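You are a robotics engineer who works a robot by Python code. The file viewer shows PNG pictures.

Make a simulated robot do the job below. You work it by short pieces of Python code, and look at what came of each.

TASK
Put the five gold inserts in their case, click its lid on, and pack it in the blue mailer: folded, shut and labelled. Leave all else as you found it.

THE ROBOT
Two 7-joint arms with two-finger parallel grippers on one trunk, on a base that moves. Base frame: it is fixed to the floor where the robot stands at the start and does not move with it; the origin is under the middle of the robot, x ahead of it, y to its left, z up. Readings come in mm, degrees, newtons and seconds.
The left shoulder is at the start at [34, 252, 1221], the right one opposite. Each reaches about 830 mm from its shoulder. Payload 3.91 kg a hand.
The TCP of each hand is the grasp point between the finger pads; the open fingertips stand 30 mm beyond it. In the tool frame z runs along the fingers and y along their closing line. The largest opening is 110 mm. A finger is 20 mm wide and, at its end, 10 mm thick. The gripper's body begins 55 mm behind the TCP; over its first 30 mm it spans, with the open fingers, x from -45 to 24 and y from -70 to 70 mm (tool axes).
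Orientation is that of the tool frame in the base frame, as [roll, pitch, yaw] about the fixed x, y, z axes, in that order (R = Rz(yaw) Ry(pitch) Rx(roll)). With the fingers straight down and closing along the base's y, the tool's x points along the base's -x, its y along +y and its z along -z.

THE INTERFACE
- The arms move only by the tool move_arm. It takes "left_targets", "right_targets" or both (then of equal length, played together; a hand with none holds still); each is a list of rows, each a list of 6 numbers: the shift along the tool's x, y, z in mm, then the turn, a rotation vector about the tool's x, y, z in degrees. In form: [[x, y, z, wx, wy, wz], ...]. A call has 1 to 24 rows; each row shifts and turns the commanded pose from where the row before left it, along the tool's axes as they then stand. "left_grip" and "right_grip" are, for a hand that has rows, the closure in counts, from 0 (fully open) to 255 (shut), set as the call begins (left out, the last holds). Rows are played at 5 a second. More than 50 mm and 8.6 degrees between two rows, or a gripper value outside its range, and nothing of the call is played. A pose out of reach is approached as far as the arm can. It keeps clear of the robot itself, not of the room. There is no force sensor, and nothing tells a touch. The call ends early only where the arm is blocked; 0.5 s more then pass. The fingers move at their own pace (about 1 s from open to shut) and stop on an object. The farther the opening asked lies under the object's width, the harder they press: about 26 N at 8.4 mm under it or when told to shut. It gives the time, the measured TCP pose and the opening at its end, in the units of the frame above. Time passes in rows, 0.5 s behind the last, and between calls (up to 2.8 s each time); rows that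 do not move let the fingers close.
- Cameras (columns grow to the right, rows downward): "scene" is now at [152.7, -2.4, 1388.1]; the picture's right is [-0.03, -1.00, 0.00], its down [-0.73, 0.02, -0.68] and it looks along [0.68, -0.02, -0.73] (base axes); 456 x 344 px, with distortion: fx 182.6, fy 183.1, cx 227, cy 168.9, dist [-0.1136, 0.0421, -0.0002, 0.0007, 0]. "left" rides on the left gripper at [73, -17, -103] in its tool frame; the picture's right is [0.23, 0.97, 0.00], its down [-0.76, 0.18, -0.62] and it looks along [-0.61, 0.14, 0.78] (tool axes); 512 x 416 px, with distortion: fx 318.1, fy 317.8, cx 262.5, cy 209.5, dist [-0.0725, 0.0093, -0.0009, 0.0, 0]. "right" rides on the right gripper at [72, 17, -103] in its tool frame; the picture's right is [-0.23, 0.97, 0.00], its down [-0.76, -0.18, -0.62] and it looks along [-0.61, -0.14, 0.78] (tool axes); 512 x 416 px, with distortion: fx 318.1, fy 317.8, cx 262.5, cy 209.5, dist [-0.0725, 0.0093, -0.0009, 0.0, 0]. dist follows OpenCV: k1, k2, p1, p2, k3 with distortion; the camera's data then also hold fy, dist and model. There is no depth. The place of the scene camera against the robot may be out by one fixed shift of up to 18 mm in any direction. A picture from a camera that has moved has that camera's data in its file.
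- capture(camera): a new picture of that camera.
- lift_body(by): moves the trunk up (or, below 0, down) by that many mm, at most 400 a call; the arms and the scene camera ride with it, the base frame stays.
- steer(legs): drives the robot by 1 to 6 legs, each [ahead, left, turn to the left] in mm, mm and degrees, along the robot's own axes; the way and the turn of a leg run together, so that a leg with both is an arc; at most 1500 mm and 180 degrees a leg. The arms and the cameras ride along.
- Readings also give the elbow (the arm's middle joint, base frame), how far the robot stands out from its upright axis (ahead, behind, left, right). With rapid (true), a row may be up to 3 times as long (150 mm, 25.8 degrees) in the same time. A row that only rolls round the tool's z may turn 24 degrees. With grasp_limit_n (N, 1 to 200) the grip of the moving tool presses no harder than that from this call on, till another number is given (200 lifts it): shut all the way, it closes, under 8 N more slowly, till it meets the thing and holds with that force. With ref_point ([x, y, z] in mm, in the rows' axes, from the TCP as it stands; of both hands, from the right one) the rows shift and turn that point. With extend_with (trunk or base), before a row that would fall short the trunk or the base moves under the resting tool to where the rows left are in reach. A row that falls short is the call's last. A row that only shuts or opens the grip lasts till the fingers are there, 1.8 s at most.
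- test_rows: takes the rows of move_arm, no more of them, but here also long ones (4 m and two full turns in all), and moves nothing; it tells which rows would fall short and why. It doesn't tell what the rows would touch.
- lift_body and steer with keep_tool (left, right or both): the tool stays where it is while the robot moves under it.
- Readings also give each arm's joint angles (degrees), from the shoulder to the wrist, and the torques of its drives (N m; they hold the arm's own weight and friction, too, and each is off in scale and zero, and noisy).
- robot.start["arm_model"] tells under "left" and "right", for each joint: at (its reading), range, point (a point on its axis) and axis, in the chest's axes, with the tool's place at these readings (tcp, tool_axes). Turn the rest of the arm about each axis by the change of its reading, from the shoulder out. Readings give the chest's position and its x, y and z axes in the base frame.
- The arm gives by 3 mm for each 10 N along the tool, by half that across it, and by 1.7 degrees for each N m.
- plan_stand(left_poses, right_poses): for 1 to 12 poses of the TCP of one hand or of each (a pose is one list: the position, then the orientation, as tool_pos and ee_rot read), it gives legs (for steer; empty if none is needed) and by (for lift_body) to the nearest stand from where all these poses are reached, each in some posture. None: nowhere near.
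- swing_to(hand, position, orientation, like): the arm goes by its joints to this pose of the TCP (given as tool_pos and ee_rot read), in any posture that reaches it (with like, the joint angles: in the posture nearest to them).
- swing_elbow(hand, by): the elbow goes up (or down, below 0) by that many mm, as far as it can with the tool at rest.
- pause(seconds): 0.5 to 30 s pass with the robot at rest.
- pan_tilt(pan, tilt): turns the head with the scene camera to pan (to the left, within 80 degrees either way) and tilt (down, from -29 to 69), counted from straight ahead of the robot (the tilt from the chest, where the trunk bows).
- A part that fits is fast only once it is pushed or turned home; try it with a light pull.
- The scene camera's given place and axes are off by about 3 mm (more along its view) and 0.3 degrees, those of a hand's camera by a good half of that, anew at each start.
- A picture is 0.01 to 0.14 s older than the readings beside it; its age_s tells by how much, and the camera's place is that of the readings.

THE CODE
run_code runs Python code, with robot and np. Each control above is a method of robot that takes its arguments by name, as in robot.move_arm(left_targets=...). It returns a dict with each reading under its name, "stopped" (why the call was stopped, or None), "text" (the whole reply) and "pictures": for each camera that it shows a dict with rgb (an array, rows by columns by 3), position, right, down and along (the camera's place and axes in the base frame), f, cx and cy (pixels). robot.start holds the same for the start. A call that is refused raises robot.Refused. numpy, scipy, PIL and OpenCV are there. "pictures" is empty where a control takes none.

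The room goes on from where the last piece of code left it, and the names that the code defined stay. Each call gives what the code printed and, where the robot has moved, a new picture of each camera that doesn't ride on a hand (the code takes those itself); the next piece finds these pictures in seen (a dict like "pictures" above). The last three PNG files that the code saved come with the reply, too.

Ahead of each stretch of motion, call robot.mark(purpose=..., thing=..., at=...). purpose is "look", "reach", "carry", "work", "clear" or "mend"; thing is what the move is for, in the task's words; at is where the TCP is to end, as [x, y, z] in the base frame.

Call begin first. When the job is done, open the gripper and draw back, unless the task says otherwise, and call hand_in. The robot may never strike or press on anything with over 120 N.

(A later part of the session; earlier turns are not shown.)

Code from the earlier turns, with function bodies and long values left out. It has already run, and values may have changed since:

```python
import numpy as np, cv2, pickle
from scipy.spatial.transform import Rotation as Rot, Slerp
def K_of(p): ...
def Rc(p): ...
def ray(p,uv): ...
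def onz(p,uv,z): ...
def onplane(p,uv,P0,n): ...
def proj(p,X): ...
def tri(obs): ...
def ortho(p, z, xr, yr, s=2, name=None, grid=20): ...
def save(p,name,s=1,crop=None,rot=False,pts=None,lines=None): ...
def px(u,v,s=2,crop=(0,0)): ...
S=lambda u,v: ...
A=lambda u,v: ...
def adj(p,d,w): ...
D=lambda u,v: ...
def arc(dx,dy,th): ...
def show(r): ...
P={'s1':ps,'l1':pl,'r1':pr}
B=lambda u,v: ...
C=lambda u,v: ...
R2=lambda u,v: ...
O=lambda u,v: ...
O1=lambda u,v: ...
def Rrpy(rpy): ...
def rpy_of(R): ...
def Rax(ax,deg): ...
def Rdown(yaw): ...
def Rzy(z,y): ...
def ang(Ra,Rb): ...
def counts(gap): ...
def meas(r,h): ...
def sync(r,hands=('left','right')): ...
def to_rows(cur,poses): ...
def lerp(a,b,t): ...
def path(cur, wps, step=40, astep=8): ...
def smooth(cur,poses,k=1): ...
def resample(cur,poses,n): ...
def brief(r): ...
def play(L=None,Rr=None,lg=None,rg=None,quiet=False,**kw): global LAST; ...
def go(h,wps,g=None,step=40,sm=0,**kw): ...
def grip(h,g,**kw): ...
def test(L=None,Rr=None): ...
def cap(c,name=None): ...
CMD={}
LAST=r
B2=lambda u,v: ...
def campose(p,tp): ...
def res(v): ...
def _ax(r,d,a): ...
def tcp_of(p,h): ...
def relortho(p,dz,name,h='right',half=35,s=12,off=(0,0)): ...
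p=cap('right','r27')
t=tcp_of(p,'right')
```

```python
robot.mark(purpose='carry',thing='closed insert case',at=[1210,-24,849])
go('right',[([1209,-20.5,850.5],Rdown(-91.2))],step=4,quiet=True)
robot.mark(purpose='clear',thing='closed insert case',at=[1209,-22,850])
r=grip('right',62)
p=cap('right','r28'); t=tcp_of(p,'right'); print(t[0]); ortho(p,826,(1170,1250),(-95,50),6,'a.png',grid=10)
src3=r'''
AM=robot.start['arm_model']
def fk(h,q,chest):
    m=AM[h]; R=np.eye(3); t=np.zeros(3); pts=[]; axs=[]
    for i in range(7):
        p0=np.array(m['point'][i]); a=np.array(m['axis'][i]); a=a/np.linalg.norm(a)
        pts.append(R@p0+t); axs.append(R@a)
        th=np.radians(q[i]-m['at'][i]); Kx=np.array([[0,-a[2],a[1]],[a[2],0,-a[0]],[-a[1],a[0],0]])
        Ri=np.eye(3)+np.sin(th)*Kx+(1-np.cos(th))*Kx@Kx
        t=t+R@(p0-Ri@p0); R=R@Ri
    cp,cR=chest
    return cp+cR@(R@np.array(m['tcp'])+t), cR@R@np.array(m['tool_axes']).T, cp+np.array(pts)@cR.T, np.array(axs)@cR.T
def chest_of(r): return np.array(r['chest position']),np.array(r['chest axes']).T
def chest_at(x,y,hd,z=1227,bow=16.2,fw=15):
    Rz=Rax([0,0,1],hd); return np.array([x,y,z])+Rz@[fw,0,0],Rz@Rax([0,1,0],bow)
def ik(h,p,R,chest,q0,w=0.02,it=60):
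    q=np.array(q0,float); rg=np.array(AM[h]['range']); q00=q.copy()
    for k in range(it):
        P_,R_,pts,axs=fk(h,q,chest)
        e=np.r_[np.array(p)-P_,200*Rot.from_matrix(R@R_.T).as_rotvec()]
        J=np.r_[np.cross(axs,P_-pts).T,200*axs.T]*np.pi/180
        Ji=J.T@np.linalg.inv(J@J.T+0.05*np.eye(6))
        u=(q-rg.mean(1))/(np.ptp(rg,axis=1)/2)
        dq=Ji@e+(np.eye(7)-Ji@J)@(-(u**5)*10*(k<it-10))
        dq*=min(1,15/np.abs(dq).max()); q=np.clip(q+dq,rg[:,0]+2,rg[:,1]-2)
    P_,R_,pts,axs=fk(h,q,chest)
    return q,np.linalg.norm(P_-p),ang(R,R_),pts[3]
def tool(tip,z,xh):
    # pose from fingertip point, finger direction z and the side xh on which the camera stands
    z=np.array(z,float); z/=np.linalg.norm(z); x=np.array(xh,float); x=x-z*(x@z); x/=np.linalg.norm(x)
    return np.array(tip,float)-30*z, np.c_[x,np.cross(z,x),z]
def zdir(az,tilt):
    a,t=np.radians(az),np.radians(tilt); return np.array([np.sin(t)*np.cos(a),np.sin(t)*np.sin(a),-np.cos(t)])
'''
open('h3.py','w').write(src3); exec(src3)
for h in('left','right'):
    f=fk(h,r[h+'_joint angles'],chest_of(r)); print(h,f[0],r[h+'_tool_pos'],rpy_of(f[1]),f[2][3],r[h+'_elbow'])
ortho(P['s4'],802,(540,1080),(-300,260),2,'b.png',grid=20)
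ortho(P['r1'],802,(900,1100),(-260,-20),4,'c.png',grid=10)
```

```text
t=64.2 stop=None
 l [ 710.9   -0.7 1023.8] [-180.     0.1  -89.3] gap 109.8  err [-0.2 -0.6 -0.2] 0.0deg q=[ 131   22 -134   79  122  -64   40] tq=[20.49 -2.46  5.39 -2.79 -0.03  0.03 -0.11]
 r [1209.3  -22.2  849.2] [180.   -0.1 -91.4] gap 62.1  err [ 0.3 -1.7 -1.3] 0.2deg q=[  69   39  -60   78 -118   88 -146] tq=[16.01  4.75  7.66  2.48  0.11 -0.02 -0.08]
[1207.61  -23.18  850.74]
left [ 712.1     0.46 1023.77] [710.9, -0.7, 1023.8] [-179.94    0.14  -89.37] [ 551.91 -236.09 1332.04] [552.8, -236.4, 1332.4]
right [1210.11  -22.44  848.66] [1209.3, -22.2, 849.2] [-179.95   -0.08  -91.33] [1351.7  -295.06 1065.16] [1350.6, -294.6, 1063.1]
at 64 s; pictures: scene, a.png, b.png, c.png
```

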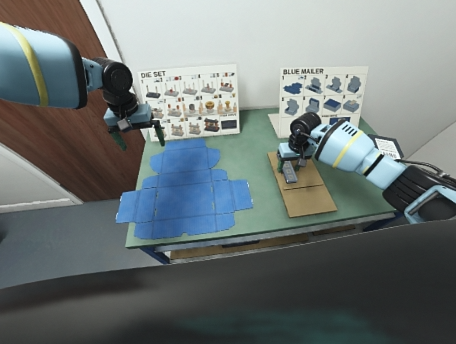

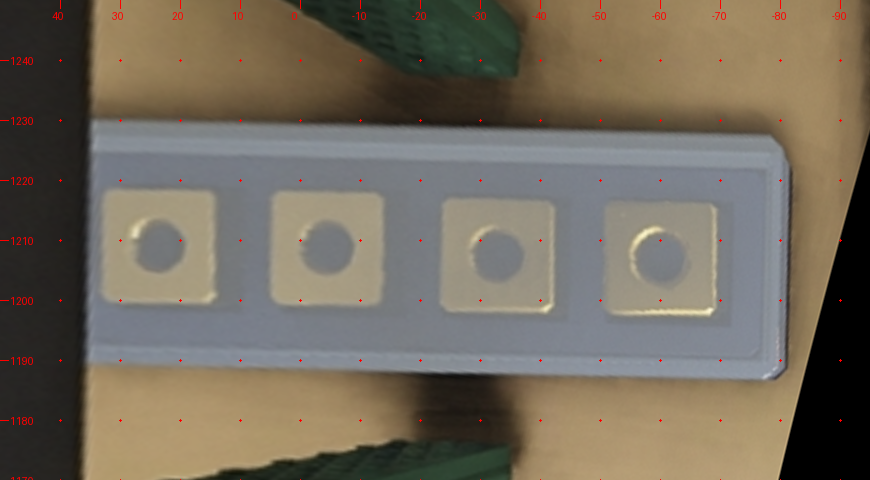

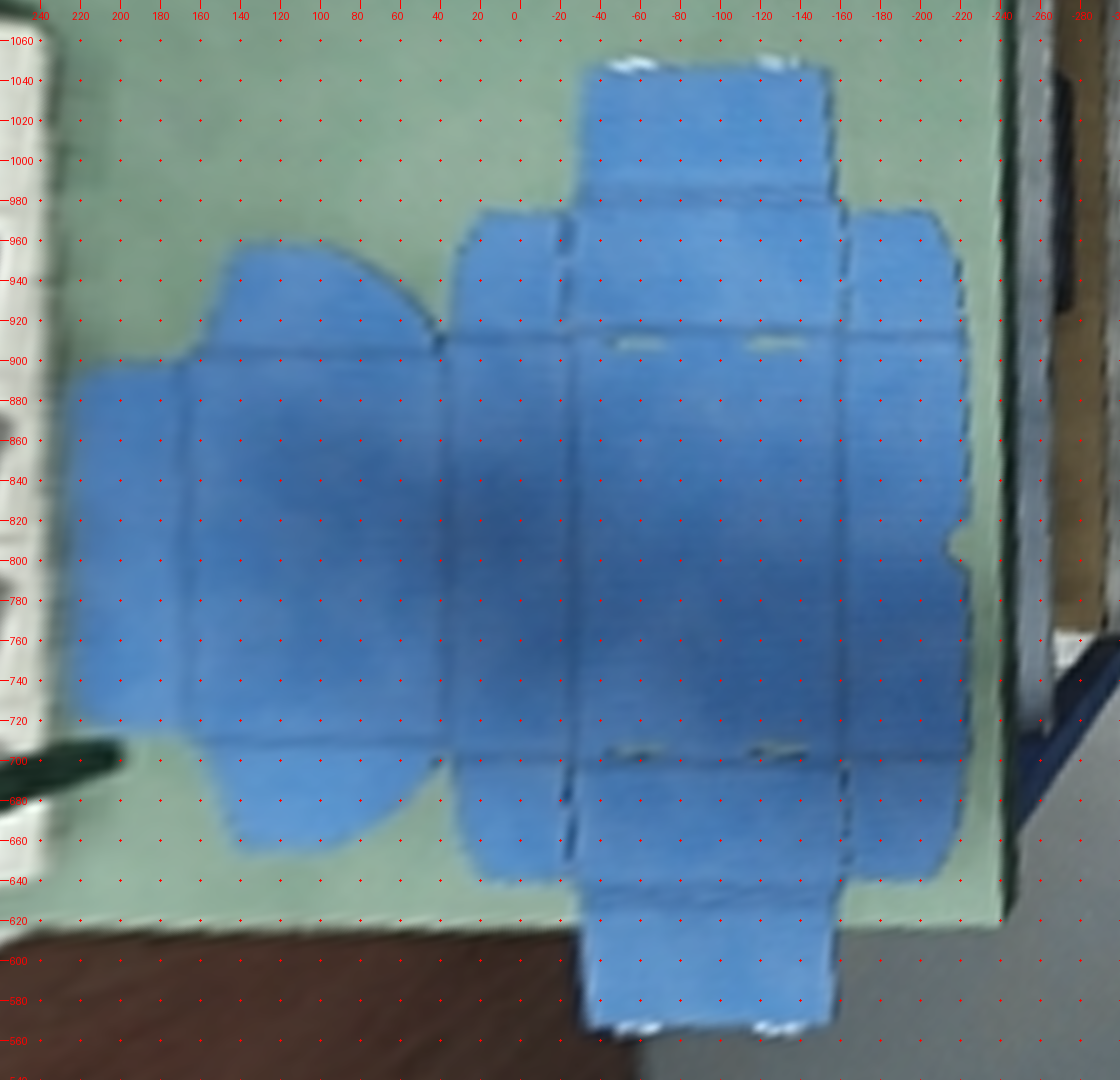

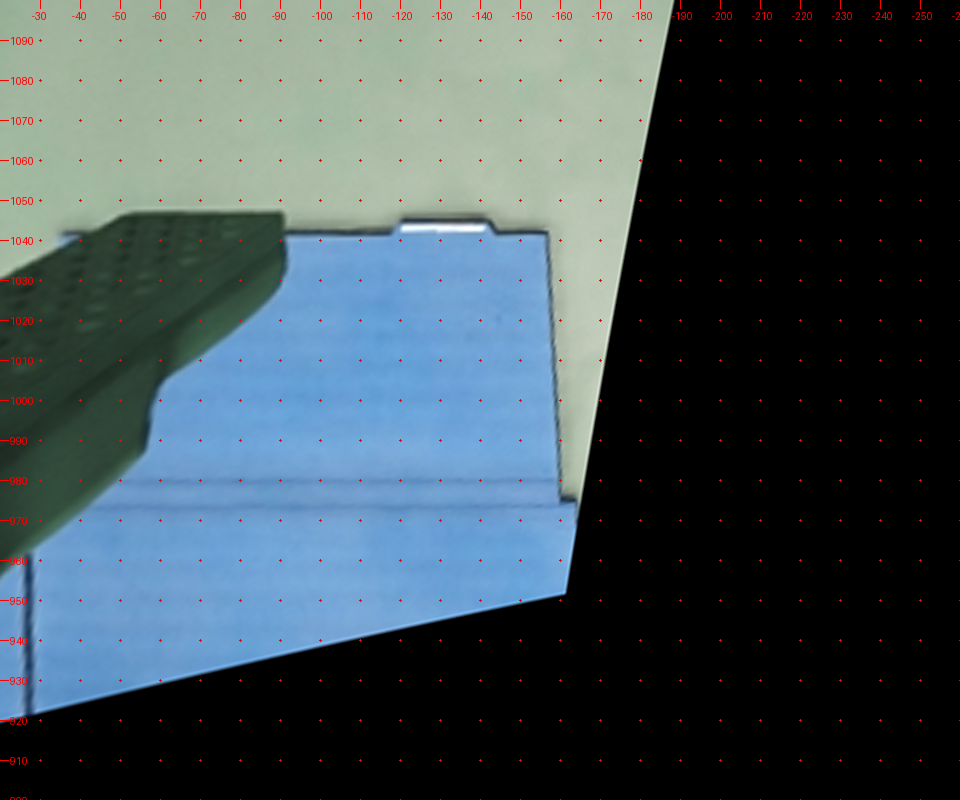

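```python
src4=r'''
ZB=801.0
BOX=dict(x=804.,y=-95.,yaw=0.,z=0.,front=0.,back=0.,lid=0.,tuck=0.,dustL=0.,dustR=0.,earFL=0.,earFR=0.,earBL=0.,earBR=0.,oL=0.,sL=0.,iL=0.,oR=0.,sR=0.,iR=0.)
def frames(b):
    # each panel: origin on its hinge, a = along hinge, d = away from hinge, n = inside face normal
    Rb=Rax([0,0,1],b['yaw'])@Rax([1,0,0],b.get('rx',0)+1e-9)@Rax([0,1,0],b.get('ry',0)+1e-9); O=np.array([b['x'],b['y'],ZB+b['z']]); U,V,N=Rb.T
    def fold(o,a,d,n,t):
        t=np.radians(t); return (o,a,d*np.cos(t)+n*np.sin(t),n*np.cos(t)-d*np.sin(t))
    F={'base':(O,U,V,N)}
    F['front']=fold(O-67*V,U,-V,N,b['front']); F['back']=fold(O+67*V,U,V,N,b['back'])
    o,a,d,n=F['back']; F['lid']=fold(o+63*d,a,d,n,b['lid'])
    o,a,d,n=F['lid']; F['tuck']=fold(o+130*d,a,d,n,b['tuck'])
    for s,k in((-1,'L'),(1,'R')):
        o,a,d,n=F['lid']; F['dust'+k]=fold(o+s*97.5*a,d,s*a,n,b['dust'+k])
        for w,c in(('front','F'),('back','B')):
            o,a,d,n=F[w]; F['ear'+c+k]=fold(o+s*105.2*a,d,s*a,n,b['ear'+c+k])
        F['o'+k]=fold(O+s*107.5*U,V,s*U,N,b['o'+k])
        o,a,d,n=F['o'+k]; F['s'+k]=fold(o+63.5*d,a,d,n,b['s'+k])
        o,a,d,n=F['s'+k]; F['i'+k]=fold(o+6.5*d,a,d,n,b['i'+k])
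    return F
SHAPE={'base':[(-107.5,-67),(107.5,-67),(107.5,67),(-107.5,67)],
'front':[(-105.2,0),(105.2,0),(105.2,62),(12,62),(5,52),(-5,52),(-12,62),(-105.2,62)],'back':[(-105.2,0),(105.2,0),(105.2,63),(-105.2,63)],
'lid':[(-97.5,0),(97.5,0),(97.5,130),(-97.5,130)],'tuck':[(-93,0),(93,0),(93,42),(89,53),(78,57.5),(-78,57.5),(-89,53),(-93,42)],
'dust':[(2,0),(5,12),(15,25),(35,41),(58,54),(104,54),(122,0)],'ear':[(3,0),(3,58),(7,62),(46,62),(58,38),(60.5,0)],
'o':[(-68,0),(68,0),(68,63.5),(-68,63.5)],'s':[(-64,0),(64,0),(64,6.5),(-64,6.5)],
'i':[(-64,0),(64,0),(60.5,61.5),(47,61.5),(45,64.5),(24,64.5),(22,61.5),(-22,61.5),(-24,64.5),(-45,64.5),(-47,61.5),(-60.5,61.5)]}
def shp(k): return SHAPE[k] if k in SHAPE else SHAPE['dust' if k[:4]=='dust' else 'ear' if k[:3]=='ear' else k[0]]
def pt(b,k,a_,d_,n_=0):
    o,a,d,n=frames(b)[k]; return o+a*a_+d*d_+n*n_
def polys(b):
    return {k:np.array([o+a*s+d*t for s,t in shp(k)]) for k,(o,a,d,n) in frames(b).items()}
def blines(b,keys=None):
    return [(q[i],q[(i+1)%len(q)]) for k,q in polys(b).items() if keys is None or k in keys for i in range(len(q))]
_S={}
def samples(k):
    if k not in _S:
        q=np.array(shp(k),np.float32); L=[]
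        for i in range(len(q)):
            a,c=q[i],q[(i+1)%len(q)]; L+=list(np.linspace(a,c,int(np.linalg.norm(c-a)/3)+2))
        for s in np.arange(q[:,0].min(),q[:,0].max(),5):
            for t in np.arange(q[:,1].min(),q[:,1].max(),5):
                if cv2.pointPolygonTest(q,(float(s),float(t)),False)>0: L.append((s,t))
        _S[k]=np.array(L,float)
    return _S[k]
def cloud(b):
    return {k:o+np.outer(samples(k)[:,0],a)+np.outer(samples(k)[:,1],d) for k,(o,a,d,n) in frames(b).items()}
def handboxes(h,gap):
    g=gap/2; cy=17 if h=='right' else -17; H={}
    for s,nm in((1,'+'),(-1,'-')):
        f=lambda a,c:tuple(sorted((s*(g+a),s*(g+c))))
        H['tip'+nm]=((-10,10),f(0,10),(13,30)); H['fing'+nm]=((-10,10),f(0,15),(-20,13)); H['root'+nm]=((-12,12),f(0,20),(-55,-20))
    H['body']=((-45,24),(-72,72),(-110,-55)); H['wrist']=((-45,45),(-45,45),(-240,-110))
    H['cam']=((55,98),(cy-22,cy+22),(-135,-88)); H['arm']=((24,75),(cy-18,cy+12),(-165,-115))
    return H
def boxd(X,bx):
    lo=np.array([b[0] for b in bx]); hi=np.array([b[1] for b in bx]); q=np.abs(X-(lo+hi)/2)-(hi-lo)/2
    return np.linalg.norm(np.maximum(q,0),axis=1)+np.minimum(q.max(1),0)
def handpts(h,pose,gap):
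    out={}
    for k,bx in handboxes(h,gap).items():
        g=np.array(np.meshgrid(*[np.linspace(a,c,max(2,int((c-a)/8)+1)) for a,c in bx])).reshape(3,-1).T
        out[k]=pose[0]+g@pose[1].T
    return out
BENCH=((613,1750),(-241,410),(770,800))
def clear(h,pose,gap,b=None,lim=8,other=None):
    out=[]; H=handboxes(h,gap)
    things=cloud(b) if b is not None else {}
    if other is not None:
        things['OTHER']=np.vstack(list(handpts(*other).values()))
    for k,X in things.items():
        Xl=(X-pose[0])@pose[1]; d={n:boxd(Xl,bx).min() for n,bx in H.items()}; n=min(d,key=d.get)
        if d[n]<(lim if k!='OTHER' else 40): out.append('%s:%s %.0f'%(k,n,d[n]))
    d={n:boxd(X,BENCH).min() for n,X in handpts(h,pose,gap).items()}; n=min(d,key=d.get)
    if d[n]<lim: out.append('BENCH:%s %.0f'%(n,d[n]))
    return out
'''
open('h4.py','w').write(src4); exec(src4)
np.set_printoptions(precision=1)
save(P['l1'],'a.png',2,lines=blines(BOX),rot=True); save(P['s4'],'b.png',6,(105,125,265,250),lines=blines(BOX))
ch=chest_at(700,-590,90)
qL=[63,44,-47,116,-113,110,-123]; qR=LAST['right_joint angles']
def tryik(h,name,pose,ch,seeds=None):
    out=[]
    for q0 in seeds or ([LAST[h+'_joint angles'],[50,40,-50,100,-110,90,0],[50,40,-50,100,60,-80,0],[50,40,-50,100,110,-90,0]]):
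        q,e,a,el=ik(h,pose[0],pose[1],ch,q0)
        out.append('%s%s'%(np.round(q).astype(int),' el%s'%np.round(el).astype(int) if e<2 and a<1 else ' FAIL %.0f %.0f'%(e,a)))
    print(h,name); [print('    ',o) for o in out]
tryik('right','hold0',tool([804,-95,802],zdir(90,30),[0,-1,0]),ch)
tryik('right','hold1',tool([732,-170,802],zdir(90,30),[0,-1,0]),ch)
tryik('left','dust0',tool([600,35,790],zdir(35,50),[-1,-1,0]),ch)
tryik('left','back90',tool([650,-95,850],zdir(0,55),[0,1,0]),ch)
tryik('left','front0',tool([690,-275,785],zdir(60,45),[0,-1,0]),ch)
tryik('left','side0',tool([510,-170,785],zdir(0,45),[-1,0,0]),ch)
```

```text
right hold0
     [  86   28 -107  103 -147   69  -86] el[1083 -270 1109]
     [  87   28 -108  103 -146   69  -85] el[1081 -267 1113]
     [ 50  24 -61 103  15 -84  61] el[1065 -369  968]
     [ 57  27 -70 103  20 -82  68] el[1079 -345  995]
right hold1
     [  90   15 -116  109 -146   78  -68] el[1012 -244 1118]
     [  91   15 -116  109 -146   77  -68] el[1010 -242 1121]
     [ 43  15 -64 109   4 -94  65] el[1012 -396  934]
     [ 53  19 -75 109  11 -93  77] el[1030 -354  966]
left dust0
     [ 66  28 -70  65  90 -30 -26] el[ 317 -316 1030]
     [  50   16  -32   65 -115   50  147] el[ 371 -355  966]
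     [ 54  21 -43  65  72 -44 -30] el[ 350 -345  982]
     [ 55  22 -45  65  73 -43 -30] el[ 346 -342  986]
left back90
     [  88   36 -105   82  -36   34    2] el[ 277 -286 1123]
     [ 55  30 -51  82 -84  60  23] el[ 302 -353  999]
     [  52   28  -46   82   92  -63 -157] el[ 311 -360  988]
     [  51   27  -44   82   91  -65 -157] el[ 316 -362  983]
left front0
     [ 37  30 -83 123 -14 -71 100] el[ 305 -444  941]
     [ 100   -5 -145  124 -162   79   -1] FAIL 12 12
     [  7  19 -52 123 -15 -62  67] el[ 363 -588  900]
     [  9  20 -53 123 -15 -63  69] el[ 358 -580  901]
left side0
     [ 56  54 -70  92 107 -49 -76] el[ 197 -407 1059]
     [ 39  47 -44  93 -87  62 106] el[ 220 -440 1006]
     [ 39  46 -43  92  93 -63 -74] el[ 221 -441 1005]
     [ 38  46 -42  92  92 -64 -73] el[ 224 -443 1001]
at 64 s; pictures: a.png, b.png
```

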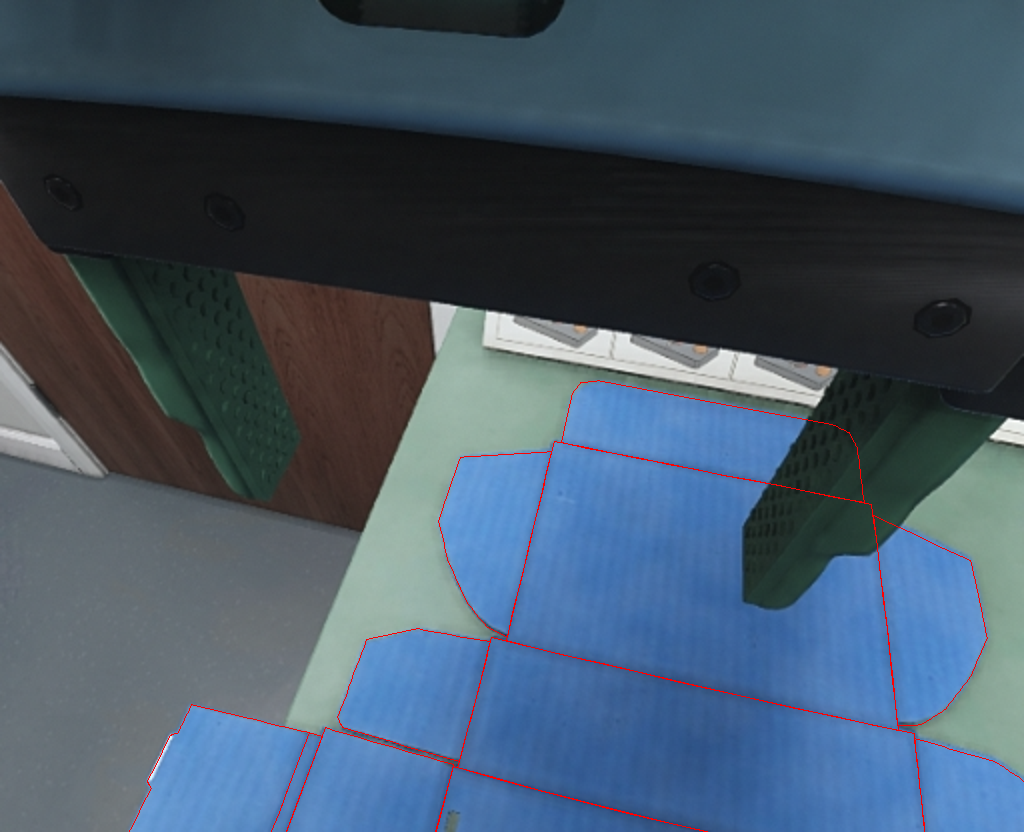

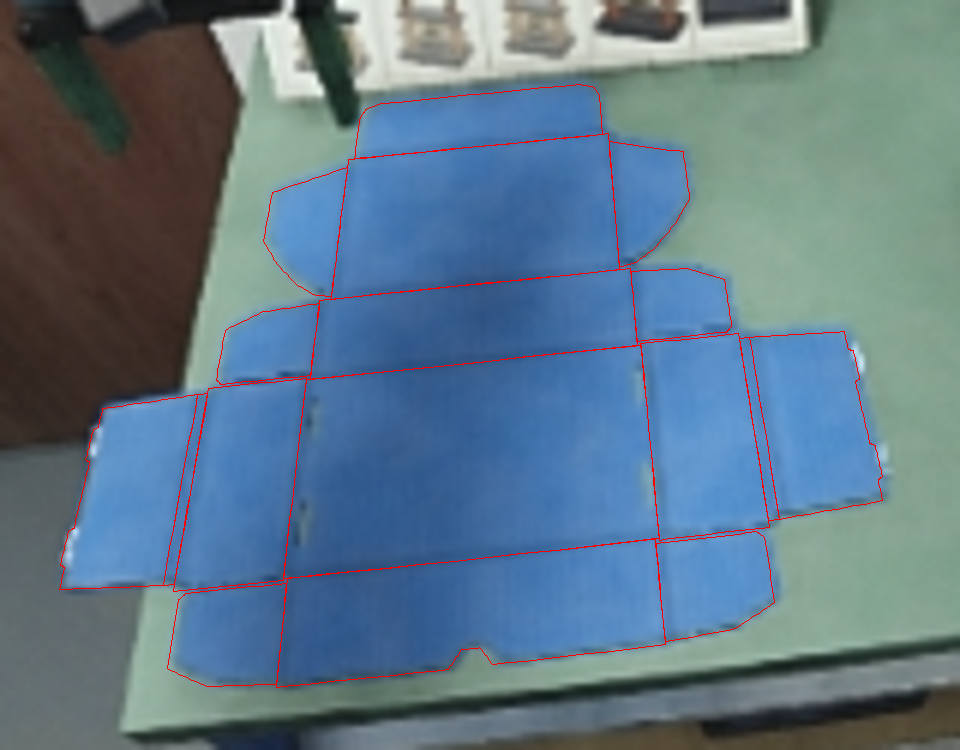

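```python
def P6(pose): return [float(x) for x in np.r_[pose[0],rpy_of(pose[1])]]
UP=[0,0,1]
Lp=[tool([608,40,786],zdir(10,72),UP),tool([650,-95,850],zdir(0,60),UP),tool([690,-275,785],zdir(55,55),UP),tool([690,-205,850],zdir(55,45),UP),tool([515,-170,785],zdir(0,55),UP),tool([628,-170,810],zdir(0,0),[0,-1,0])]
Rp=[tool([859,-95,802],zdir(90,30),[0,-1,0]),tool([787,-170,802],zdir(90,30),[0,-1,0]),tool([787,-170,802],zdir(90,0),[0,-1,0])]
r=robot.plan_stand(left_poses=[P6(p_) for p_ in Lp],right_poses=[P6(p_) for p_ in Rp]); print(r['text'])
for i in (0,2):
    r=robot.plan_stand(left_poses=[P6(Lp[i])],right_poses=[P6(Rp[1])]); print(r['text'])
for st in[(700,-590,90,1227,16,15),(700,-600,90,1080,25,60),(620,-570,75,1227,16,15),(620,-590,75,1130,22,45)]:
    ch=chest_at(*st); print(st)
    for i,p_ in enumerate(Lp):
        best=None
        for q0 in ([50,40,-50,100,-110,60,0],[50,40,-50,100,60,-60,0],[50,40,-50,100,0,-40,0]):
            q,e,a,el=ik('left',p_[0],p_[1],ch,q0)
            if best is None or e+a<best[0]-.1: best=(e+a,np.round(q).astype(int),np.round(el).astype(int))
        print('  ',i,'%.0f'%best[0],best[1],best[2])
```

```text
legs: [[0.0, 300.0, 0.0], [0.0, 0.0, -15.0]]
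by: -100.0
legs: [[0.0, 75.0, 0.0]]
by: -300.0
legs: []
by: 0.0
(700, -590, 90, 1227, 16, 15)
   0 25 [  70    5  -34    7  -67   72 -117] [ 433 -273 1044]
   1 0 [ 55  31 -54  80 -75  57 -74] [ 297 -354 1002]
   2 0 [  43   35  -94  122  -27  -60 -107] [ 282 -427  962]
   3 0 [  69   33  -97  126    7  -68 -110] [ 294 -323 1038]
   4 0 [ 40  47 -48  86 -71  58 -87] [ 218 -438 1010]
   5 0 [  88   23 -101   98 -109   75 -101] [ 345 -255 1119]
(700, -600, 90, 1080, 25, 60)
   0 0 [ 70  27 -42  66 -66  61 -79] [ 313 -292  870]
   1 0 [ 72  41 -51 104 -78  59 -48] [ 249 -314  902]
   2 50 [  59   32  -92  142  -15  -88 -117] [ 296 -355  825]
   3 19 [  19  -21  -33  142  -14 -105  160] [ 582 -526  766]
   4 0 [ 51  62 -41 113 -69  59 -65] [ 163 -426  927]
   5 0 [116  27 -98 114 -93  83 -92] [ 325 -211 1071]
(620, -570, 75, 1227, 16, 15)
   0 0 [ 46  25 -32  52 -63  55 -99] [ 310 -268  968]
   1 0 [ 45  43 -51  98 -84  41 -58] [ 218 -282 1004]
   2 0 [  33   27  -89  120  -35  -75 -104] [ 287 -351  926]
   3 0 [  62   29  -95  128    0  -85 -100] [ 311 -226 1008]
   4 0 [ 22  60 -44 105 -72  36 -78] [ 128 -359 1041]
   5 0 [  86   29 -100  106 -113   77  -83] [ 331 -161 1113]
(620, -590, 75, 1130, 22, 45)
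   0 0 [ 51  36 -33  77 -67  49 -78] [ 256 -266  891]
   1 0 [ 55  50 -47 112 -88  46 -41] [ 200 -261  940]
   2 0 [  43   26  -88  137  -30  -91 -114] [ 305 -325  832]
   3 0 [ 104   23 -111  141 -158   91  104] [ 372 -135 1067]
   4 0 [ 29  73 -38 121 -72  35 -64] [ 101 -347 1008]
   5 0 [ 105   32  -99  117 -101   81  -79] [ 325 -139 1082]
at 64 s; pictures: scene
```

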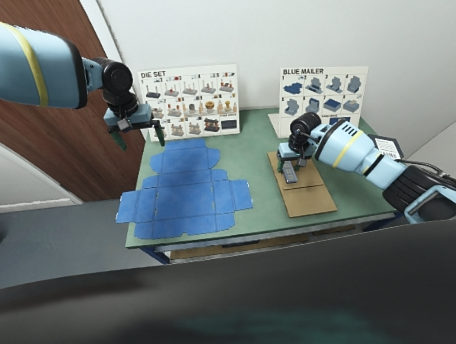

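```python
def drive(x,y,hd,**kw):
    global LAST
    x0,y0,h0=LAST['robot x, y, heading']; d=Rax([0,0,1],-h0)@[x-x0,y-y0,0]
    r=robot.steer(legs=[arc(d[0],d[1],hd-h0)],**kw); LAST=r; sync(r); brief(r); print(r['robot x, y, heading'],r['chest position']); return r
robot.mark(purpose='clear',thing='closed insert case',at=[1195,-25,910])
go('right',[([1209,-20.5,880],Rdown(-91.2),16),([1190,-25,915],Rdown(-88),22)],sm=1,quiet=True)
robot.mark(purpose='reach',thing='blue mailer',at=[1030,-135,915])
r=drive(620,-585,75)
s=cap('scene','s5'); save(s,'a.png',3,lines=blines(BOX))
```

```text
t=68.7 stop=None
 l [ 582.6   14.8 1023. ] [-179.9    0.2 -105.2] gap 109.8  err [0. 0. 0.] 0.0deg q=[ 130   22 -134   79  122  -64   40] tq=[20.8 -3.   5.1 -2.9 -0.1  0.1 -0.2]
 r [1035.1 -141.8  913.1] [ 179.9   -0.1 -104.1] gap 62.1  err [0. 0. 0.] 0.0deg q=[  74   40  -60   84 -115   96 -144] tq=[16.9  3.8  7.9  2.2  0.1 -0.  -0.1]
[624.8, -582.7, 75.0] [627.0, -567.8, 1225.9]
at 69 s; pictures: scene, a.png
```

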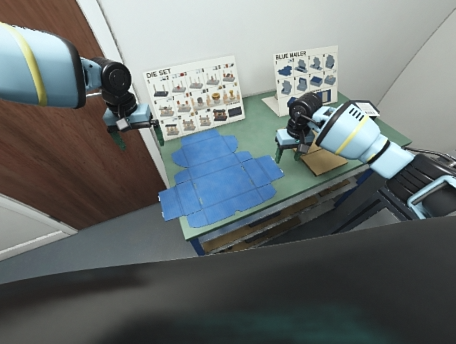

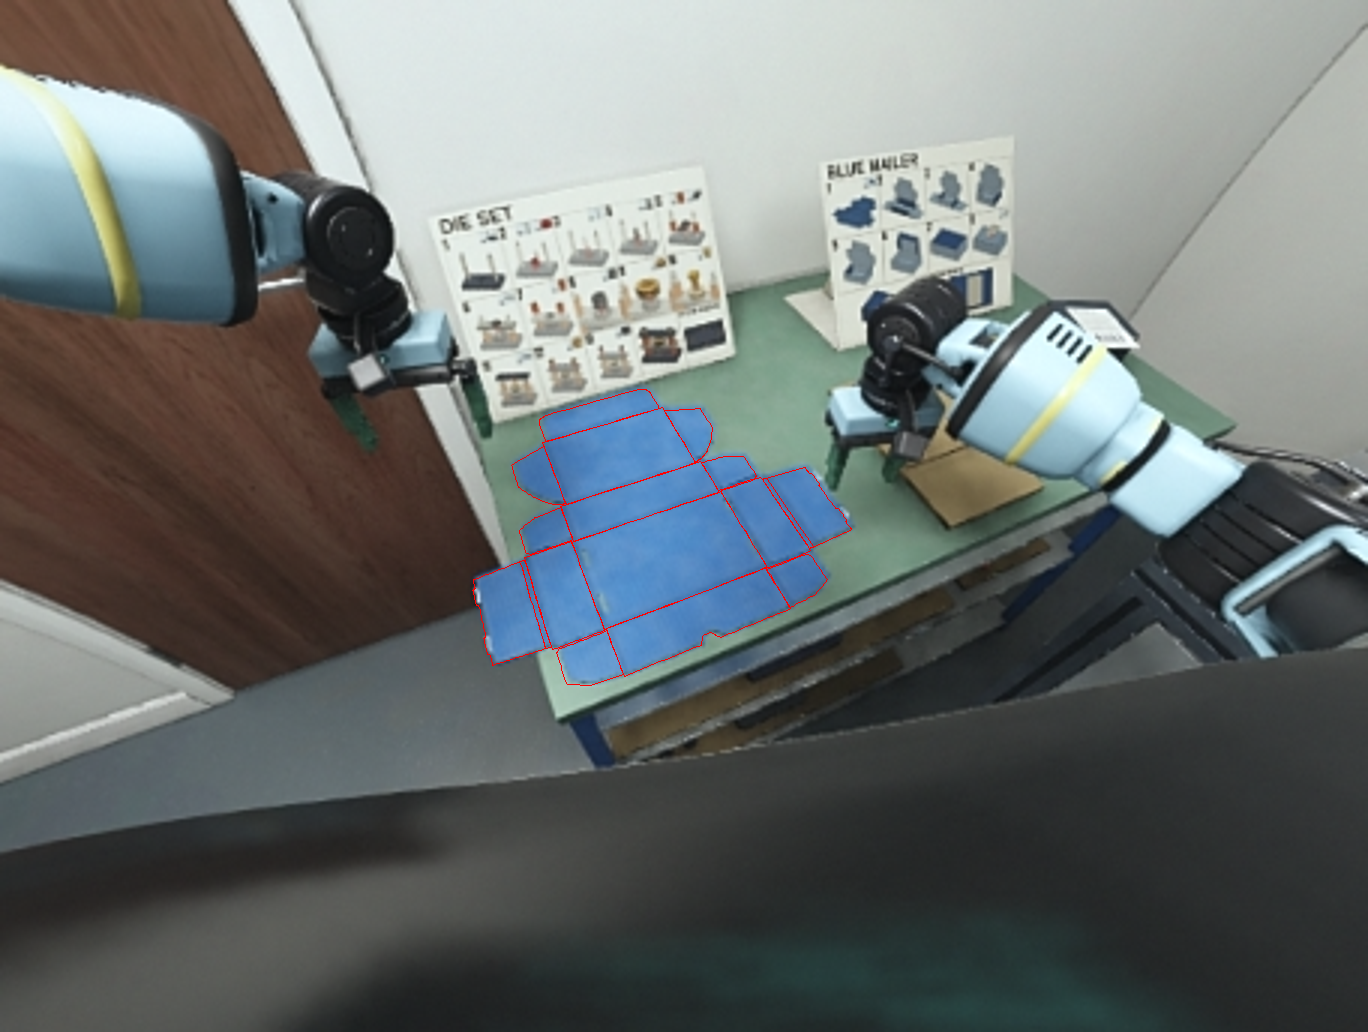

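```python
def sim(h,poses,ch=None,q0=None,every=4):
    ch=ch or chest_of(LAST); q=np.array(q0 if q0 is not None else LAST[h+'_joint angles'])
    for i,p_ in enumerate(poses):
        q,e,a,el=ik(h,p_[0],p_[1],ch,q,it=14)
        if i%every==0 or i==len(poses)-1 or e>3: print('  ',i,np.round(q).astype(int),'el',np.round(el).astype(int),'ERR %.0f'%e if e>3 else '')
    return q
Lpre=tool([545,30,788],zdir(10,72),UP)
L1=smooth(CMD['left'],path(CMD['left'],[(np.array([505,22,900]),lerp(CMD['left'],Lpre,.7)[1]),Lpre],step=30),2)
Hh=lambda x,y,z,t=30:tool([x,y,z],zdir(90,t),[0,-1,0])
R1=smooth(CMD['right'],path(CMD['right'],[Hh(875,-98,850),Hh(859,-95,815)],step=20),2)
print(len(L1),len(R1)); n=max(len(L1),len(R1)); R1=resample(CMD['right'],R1,n); L1=resample(CMD['left'],L1,n)
sim('left',L1); sim('right',R1)
test(L=L1,Rr=R1)
print([clear('left',p_,0,BOX,20) for p_ in L1]); print(clear('right',R1[-1],50,BOX,30))
```

```text
17 11
   0 [ 123   29 -122   77  115  -70   45] el [ 335 -161 1291] 
   4 [101  39 -95  71 113 -76  56] el [ 282 -168 1193] 
   8 [ 83  44 -76  66 119 -73  65] el [ 248 -195 1126] 
   12 [ 63  44 -56  62 125 -66  73] el [ 235 -235 1058] 
   16 [ 45  32 -32  52 123 -59  78] el [ 276 -283  978] 
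   0 [  77   41  -66   87 -113   90 -141] el [1130 -436 1100] 
   4 [  86   42  -84   94 -113   76 -132] el [1135 -427 1129] 
   8 [  89   40  -93  100 -122   66 -123] el [1127 -412 1137] 
   12 [  89   36  -99  102 -134   61 -114] el [1111 -396 1132] 
   16 [  87   31 -102   98 -141   58 -109] el [1088 -382 1113] 
every row is in reach
[[], [], [], [], [], [], [], [], [], [], [], [], [], [], [], [], []]
['base:tip+ 9', 'oR:tip- 20', 'BENCH:tip+ 10']
at 69 s; pictures: scene
```

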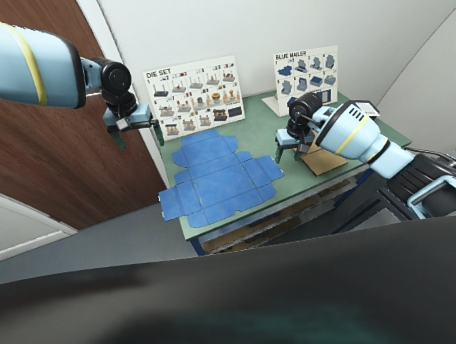

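```python
robot.mark(purpose='reach',thing='blue mailer',at=[float(x) for x in R1[-1][0]])
r=play(L=L1,Rr=R1,lg=0,rg=50)
p=cap('right','r29'); save(p,'a.png',2,rot=True,lines=blines(BOX)); p=cap('left','l2'); save(p,'b.png',2,lines=blines(BOX)+[([613,-241,800],[613,400,800])])
print(r['chest position'],r['left_elbow'],r['right_elbow'])
```

```text
t=72.5 stop=None
 l [515.6  24.3 798.8] [179.5 -71.8  10.5] gap 0.0  err [-1.3 -0.7  1.5] 0.3deg q=[ 54  39 -60  52 151 -52  68] tq=[16.5  3.6  4.8  2.1  0.5 -0.3 -0.1]
 r [ 860.6 -108.   839.4] [-179.9   29.9  -90.2] gap 50.2  err [ 1.6  2.  -1.6] 0.3deg q=[  62   29  -70   98 -150   71 -130] tq=[14.9  0.8  7.5  3.7 -0.2 -0.2 -0.1]
[625.9, -566.4, 1226.2] [251.8, -257.8, 1016.3] [1067.0, -430.9, 1016.0]
at 72 s; pictures: scene, a.png, b.png
```

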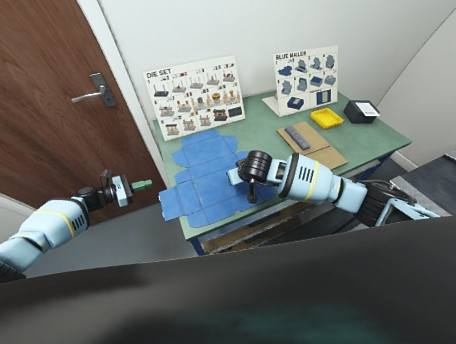

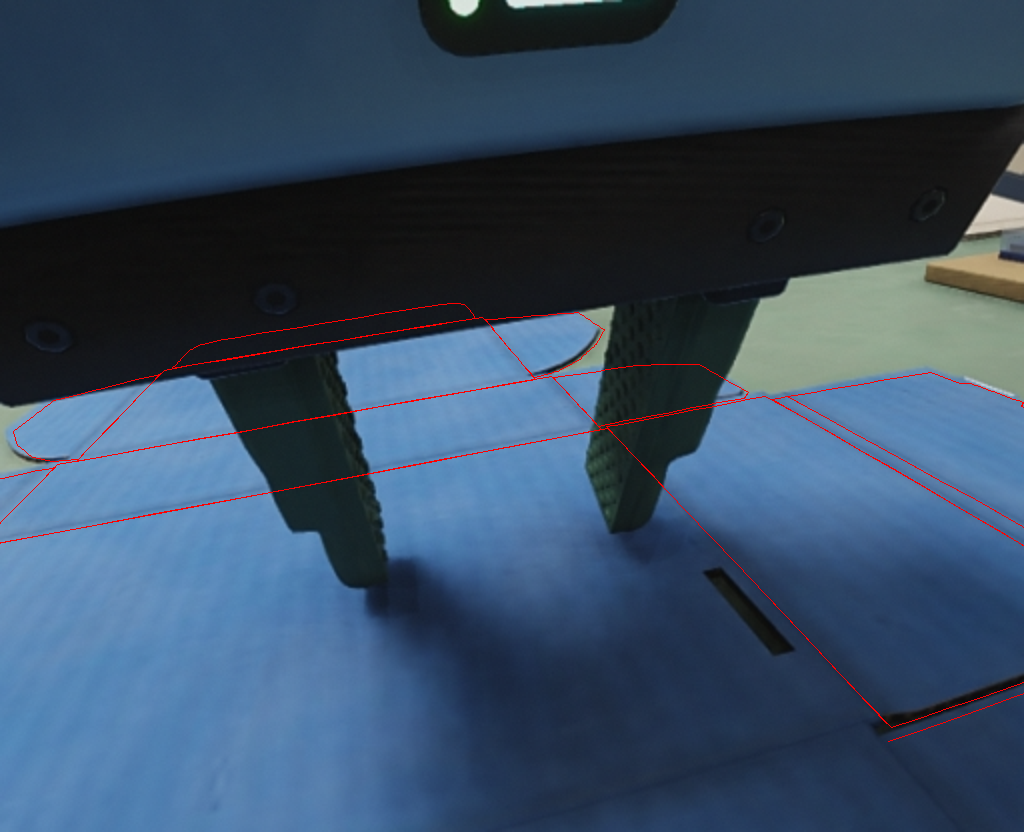

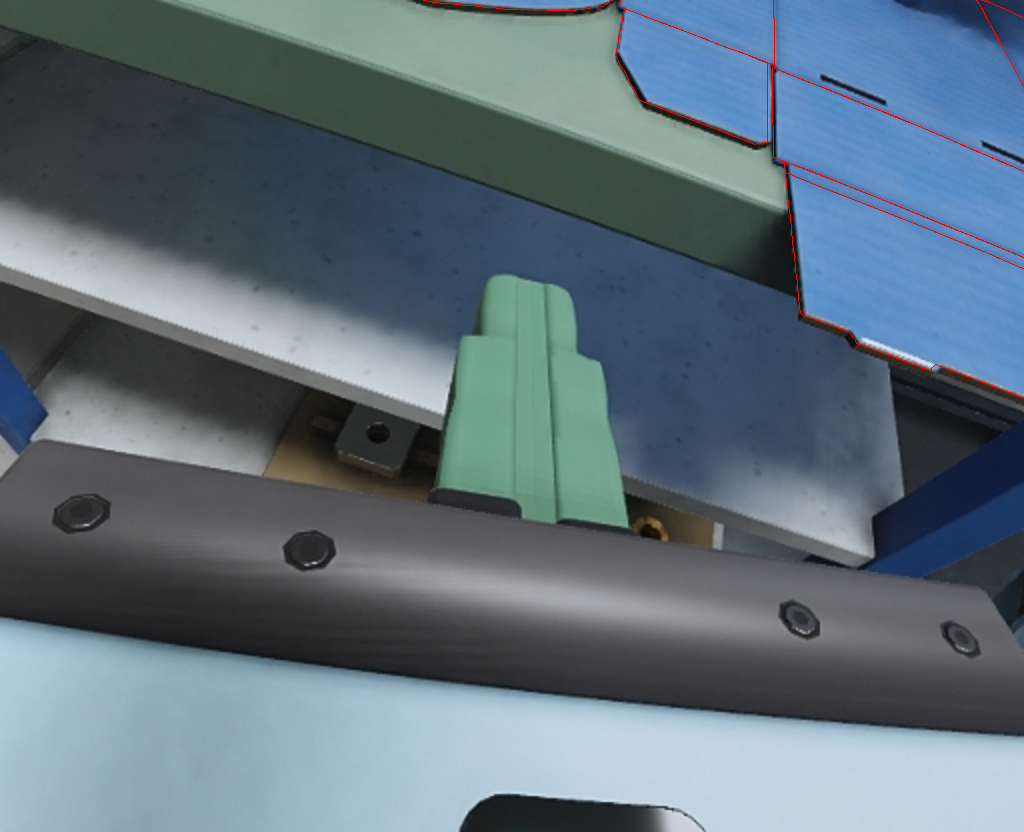

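```python
def wrench(h,r1,r0):
    ch=chest_of(r1); P_,R_,pts,axs=fk(h,r1[h+'_joint angles'],ch)
    J=np.r_[np.cross(axs,(P_+30*R_[:,2]-pts)/1000).T]
    d=np.array(r1[h+'_joint torques'])-np.array(r0[h+'_joint torques'])
    sg=np.array([.6,.6,.45,.35,.09,.09,.06])
    return -np.linalg.lstsq(J.T/sg[:,None],d/sg,rcond=None)[0]
r0=r
robot.mark(purpose='work',thing='blue mailer',at=[787,-185,832])
r=go('right',[Hh(859,-95,806)],step=3); print(wrench('right',r,r0))
r=go('right',[Hh(841,-114,806)],step=9); print(wrench('right',r,r0))
p=cap('right','r30'); b=dict(BOX,x=786,y=-114); save(p,'a.png',2,rot=True,lines=blines(b)); p=cap('left','l3'); save(p,'b.png',2,lines=blines(b))
```

```text
t=73.4 stop=None
 l [515.8  24.4 798.7] [179.8 -71.7  10.1] gap 0.0  err [-1.1 -0.6  1.4] 0.3deg q=[ 55  39 -60  52 151 -52  68] tq=[16.1  4.   5.   2.5  0.6 -0.3 -0.2]
 r [ 858.8 -108.9  833.6] [180.   30.1 -90.2] gap 50.1  err [-0.2  1.1  1.6] 0.2deg q=[  62   29  -70   97 -151   70 -130] tq=[13.   0.2  6.4  3.1 -0.2 -0.5 -0. ]
[ 1.4 -3.5  4.9]
t=74.4 stop=None
 l [515.7  24.4 798.4] [179.7 -71.7  10.2] gap 0.0  err [-1.2 -0.6  1.1] 0.3deg q=[ 55  39 -60  52 151 -52  68] tq=[15.8  5.1  4.9  3.1  0.5 -0.2 -0.2]
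 r [ 839.  -127.3  834.3] [-180.    30.1  -90.1] gap 50.1  err [-2.   1.7  2.3] 0.1deg q=[  60   28  -71  101 -153   73 -126] tq=[11.3  0.6  5.3  3.8  0.3  0.  -0.1]
[1.  1.2 3.6]
at 74 s; pictures: scene, a.png, b.png
```

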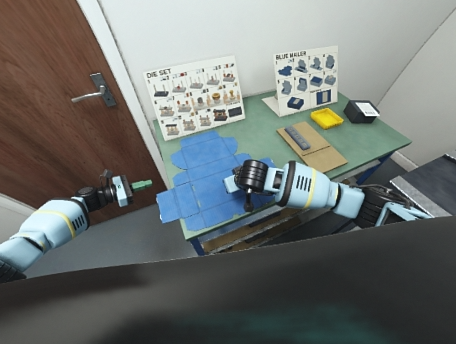

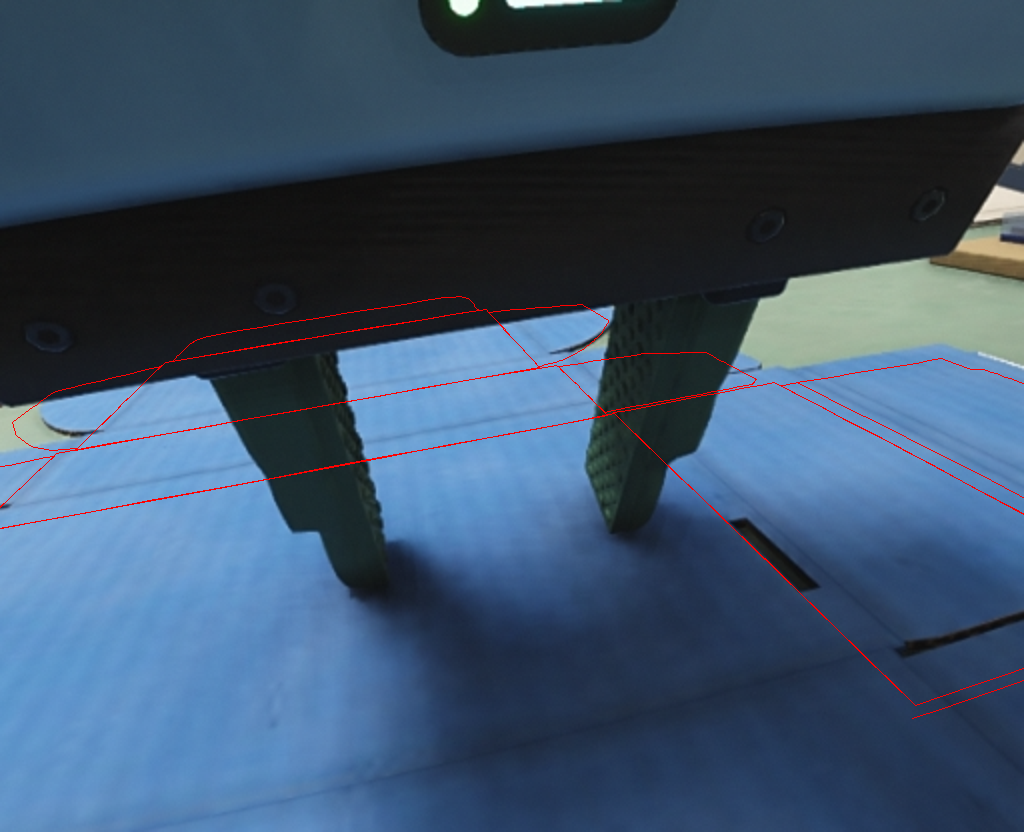

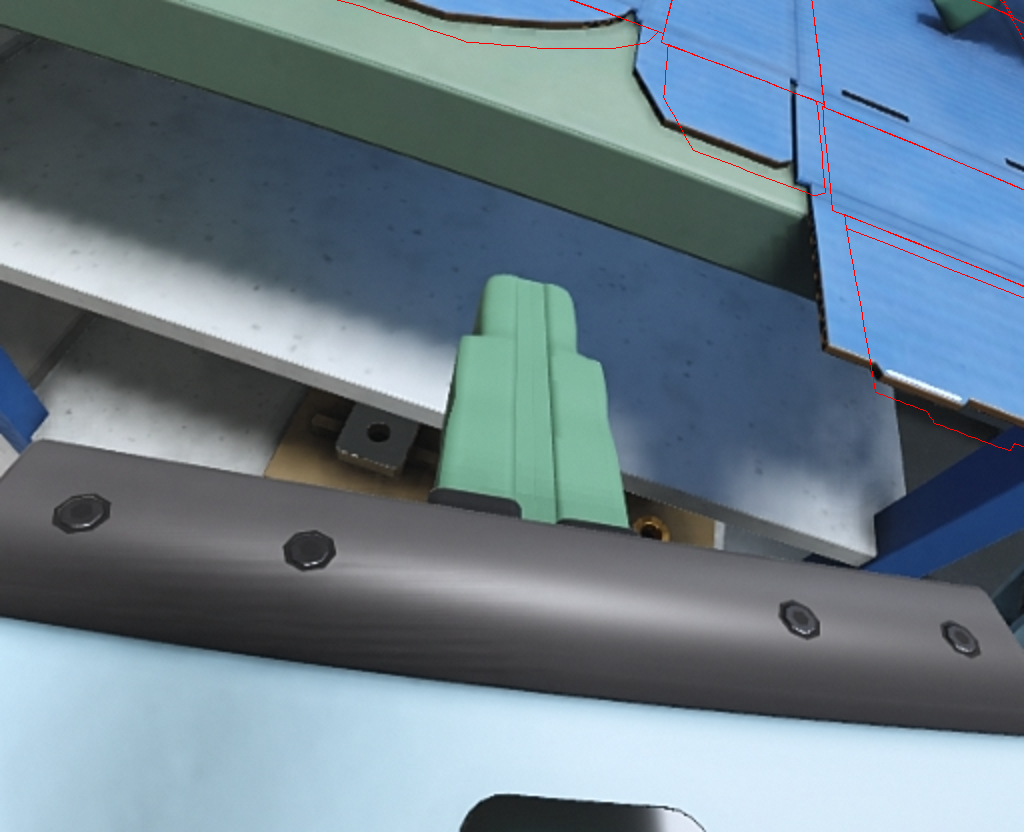

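```python
ortho(P['l3'],803,(540,800),(-200,80),3,'c.png',grid=20)
r=go('right',[Hh(841,-114,802.5)+(2,),Hh(823,-133,802.5)+(7,)]); print(wrench('right',r,r0))
p=cap('right','r31'); b=dict(BOX,x=778,y=-122); save(p,'a.png',2,rot=True,lines=blines(b)); p=cap('left','l4'); ortho(p,803,(540,800),(-200,80),3,'b.png',grid=20)
```

```text
t=76.1 stop=None
 l [515.7  24.4 798.4] [179.8 -71.7  10.1] gap 0.0  err [-1.2 -0.6  1.1] 0.3deg q=[ 55  39 -60  52 151 -52  68] tq=[15.2  5.1  4.8  2.3  0.7 -0.3 -0.2]
 r [ 823.5 -146.6  834.2] [180.   30.4 -90.2] gap 50.1  err [0.5 1.4 5.7] 0.4deg q=[  59   28  -72  105 -156   75 -123] tq=[ 7.9  1.   3.4  3.2  1.   0.2 -0. ]
[2.2 2.6 8.4]
at 76 s; pictures: scene, c.png, a.png, b.png
```

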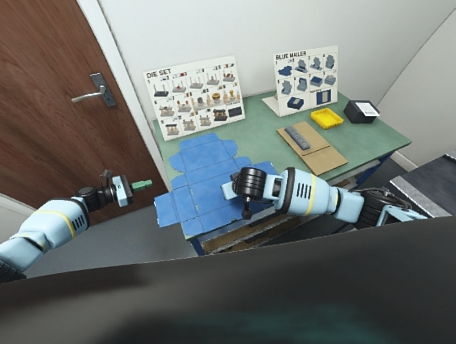

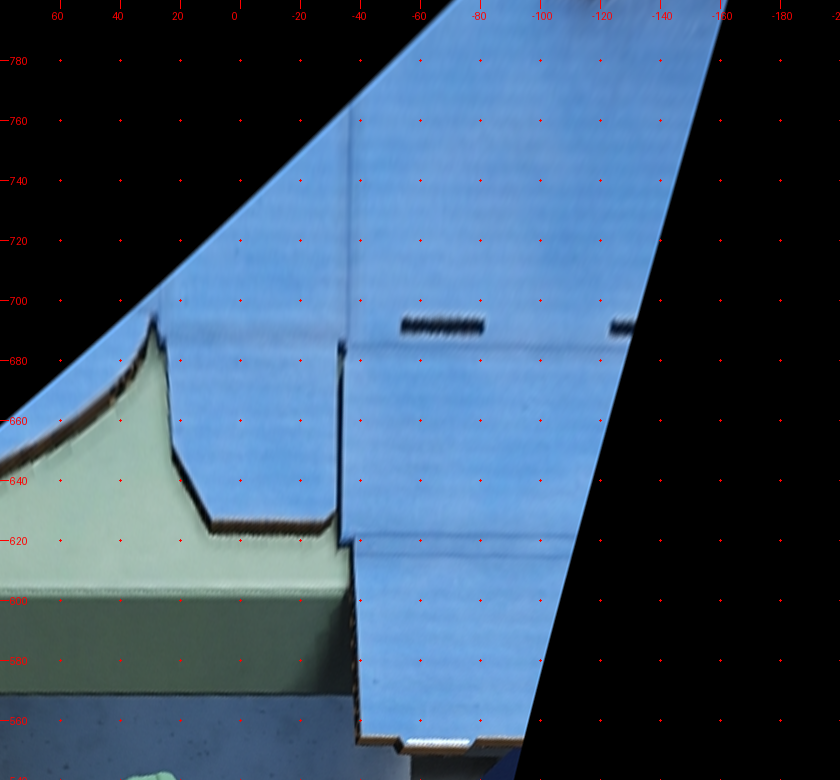

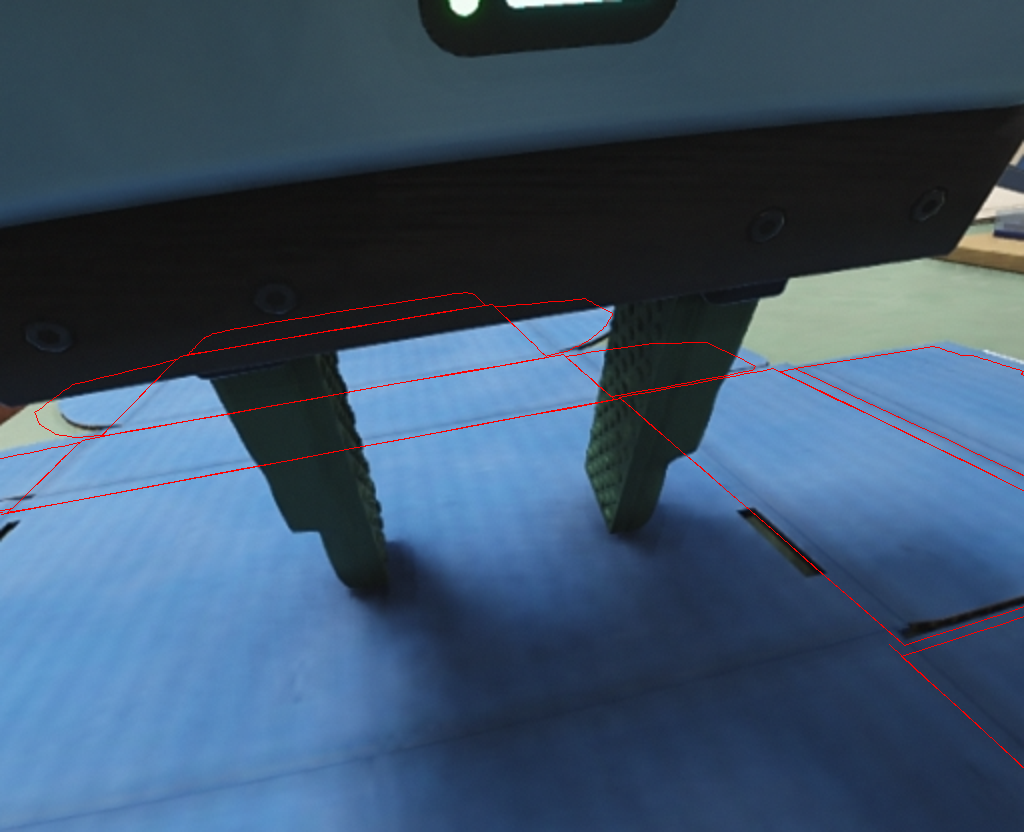

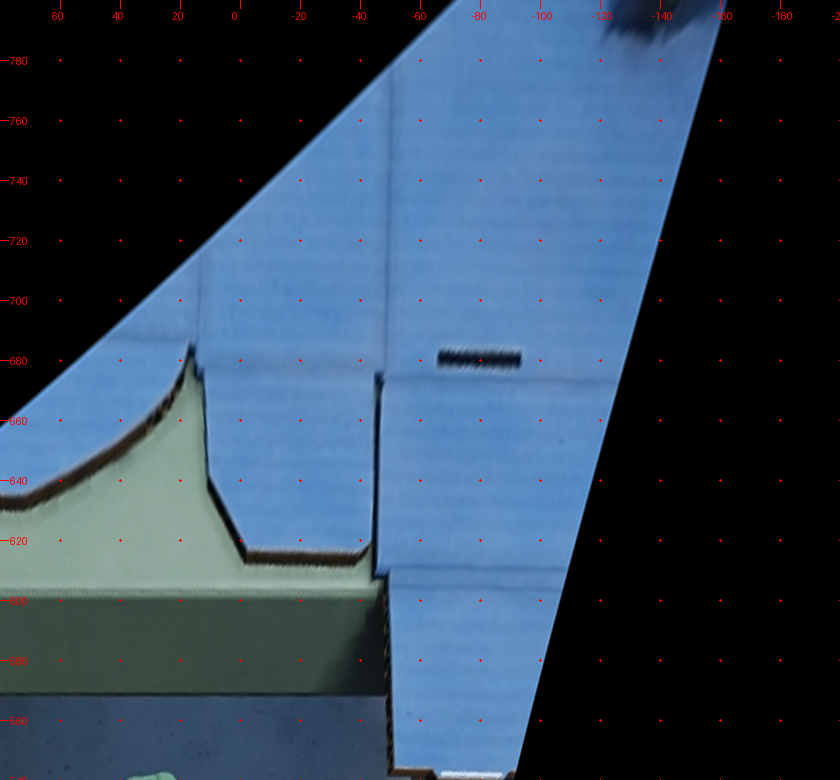

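```python
def Hy(x,y,z,t=30,yaw=0): 
    return tool([x,y,z],zdir(90+yaw,t),Rax([0,0,1],yaw)@[0,-1,0])
r=go('right',[Hy(821,-135,799.5)+(3,),Hy(775,-181,799.5,yaw=2)+(7,)]); print(wrench('right',r,r0))
p=cap('right','r32'); p=cap('left','l5'); ortho(p,801,(520,800),(-200,80),3,'b.png',grid=20)
s=cap('scene','s6'); ortho(s,802,(460,1020),(-330,200),2,'a.png',grid=20)
```

```text
t=78.8 stop=None
 l [515.7  24.3 798.6] [179.8 -71.7  10.1] gap 0.0  err [-1.2 -0.7  1.3] 0.3deg q=[ 55  39 -60  52 151 -52  68] tq=[16.5  5.   4.4  4.   0.6 -0.2 -0.1]
 r [ 776.9 -191.7  834.9] [-179.9   30.8  -88.7] gap 49.6  err [1.4 4.3 9.4] 1.1deg q=[  55   26  -75  112 -162   82 -118] tq=[ 4.3 -0.7  0.2  2.1  2.3  0.1 -0.1]
[ 4.8  4.9 14.8]
at 79 s; pictures: scene, b.png, a.png
```

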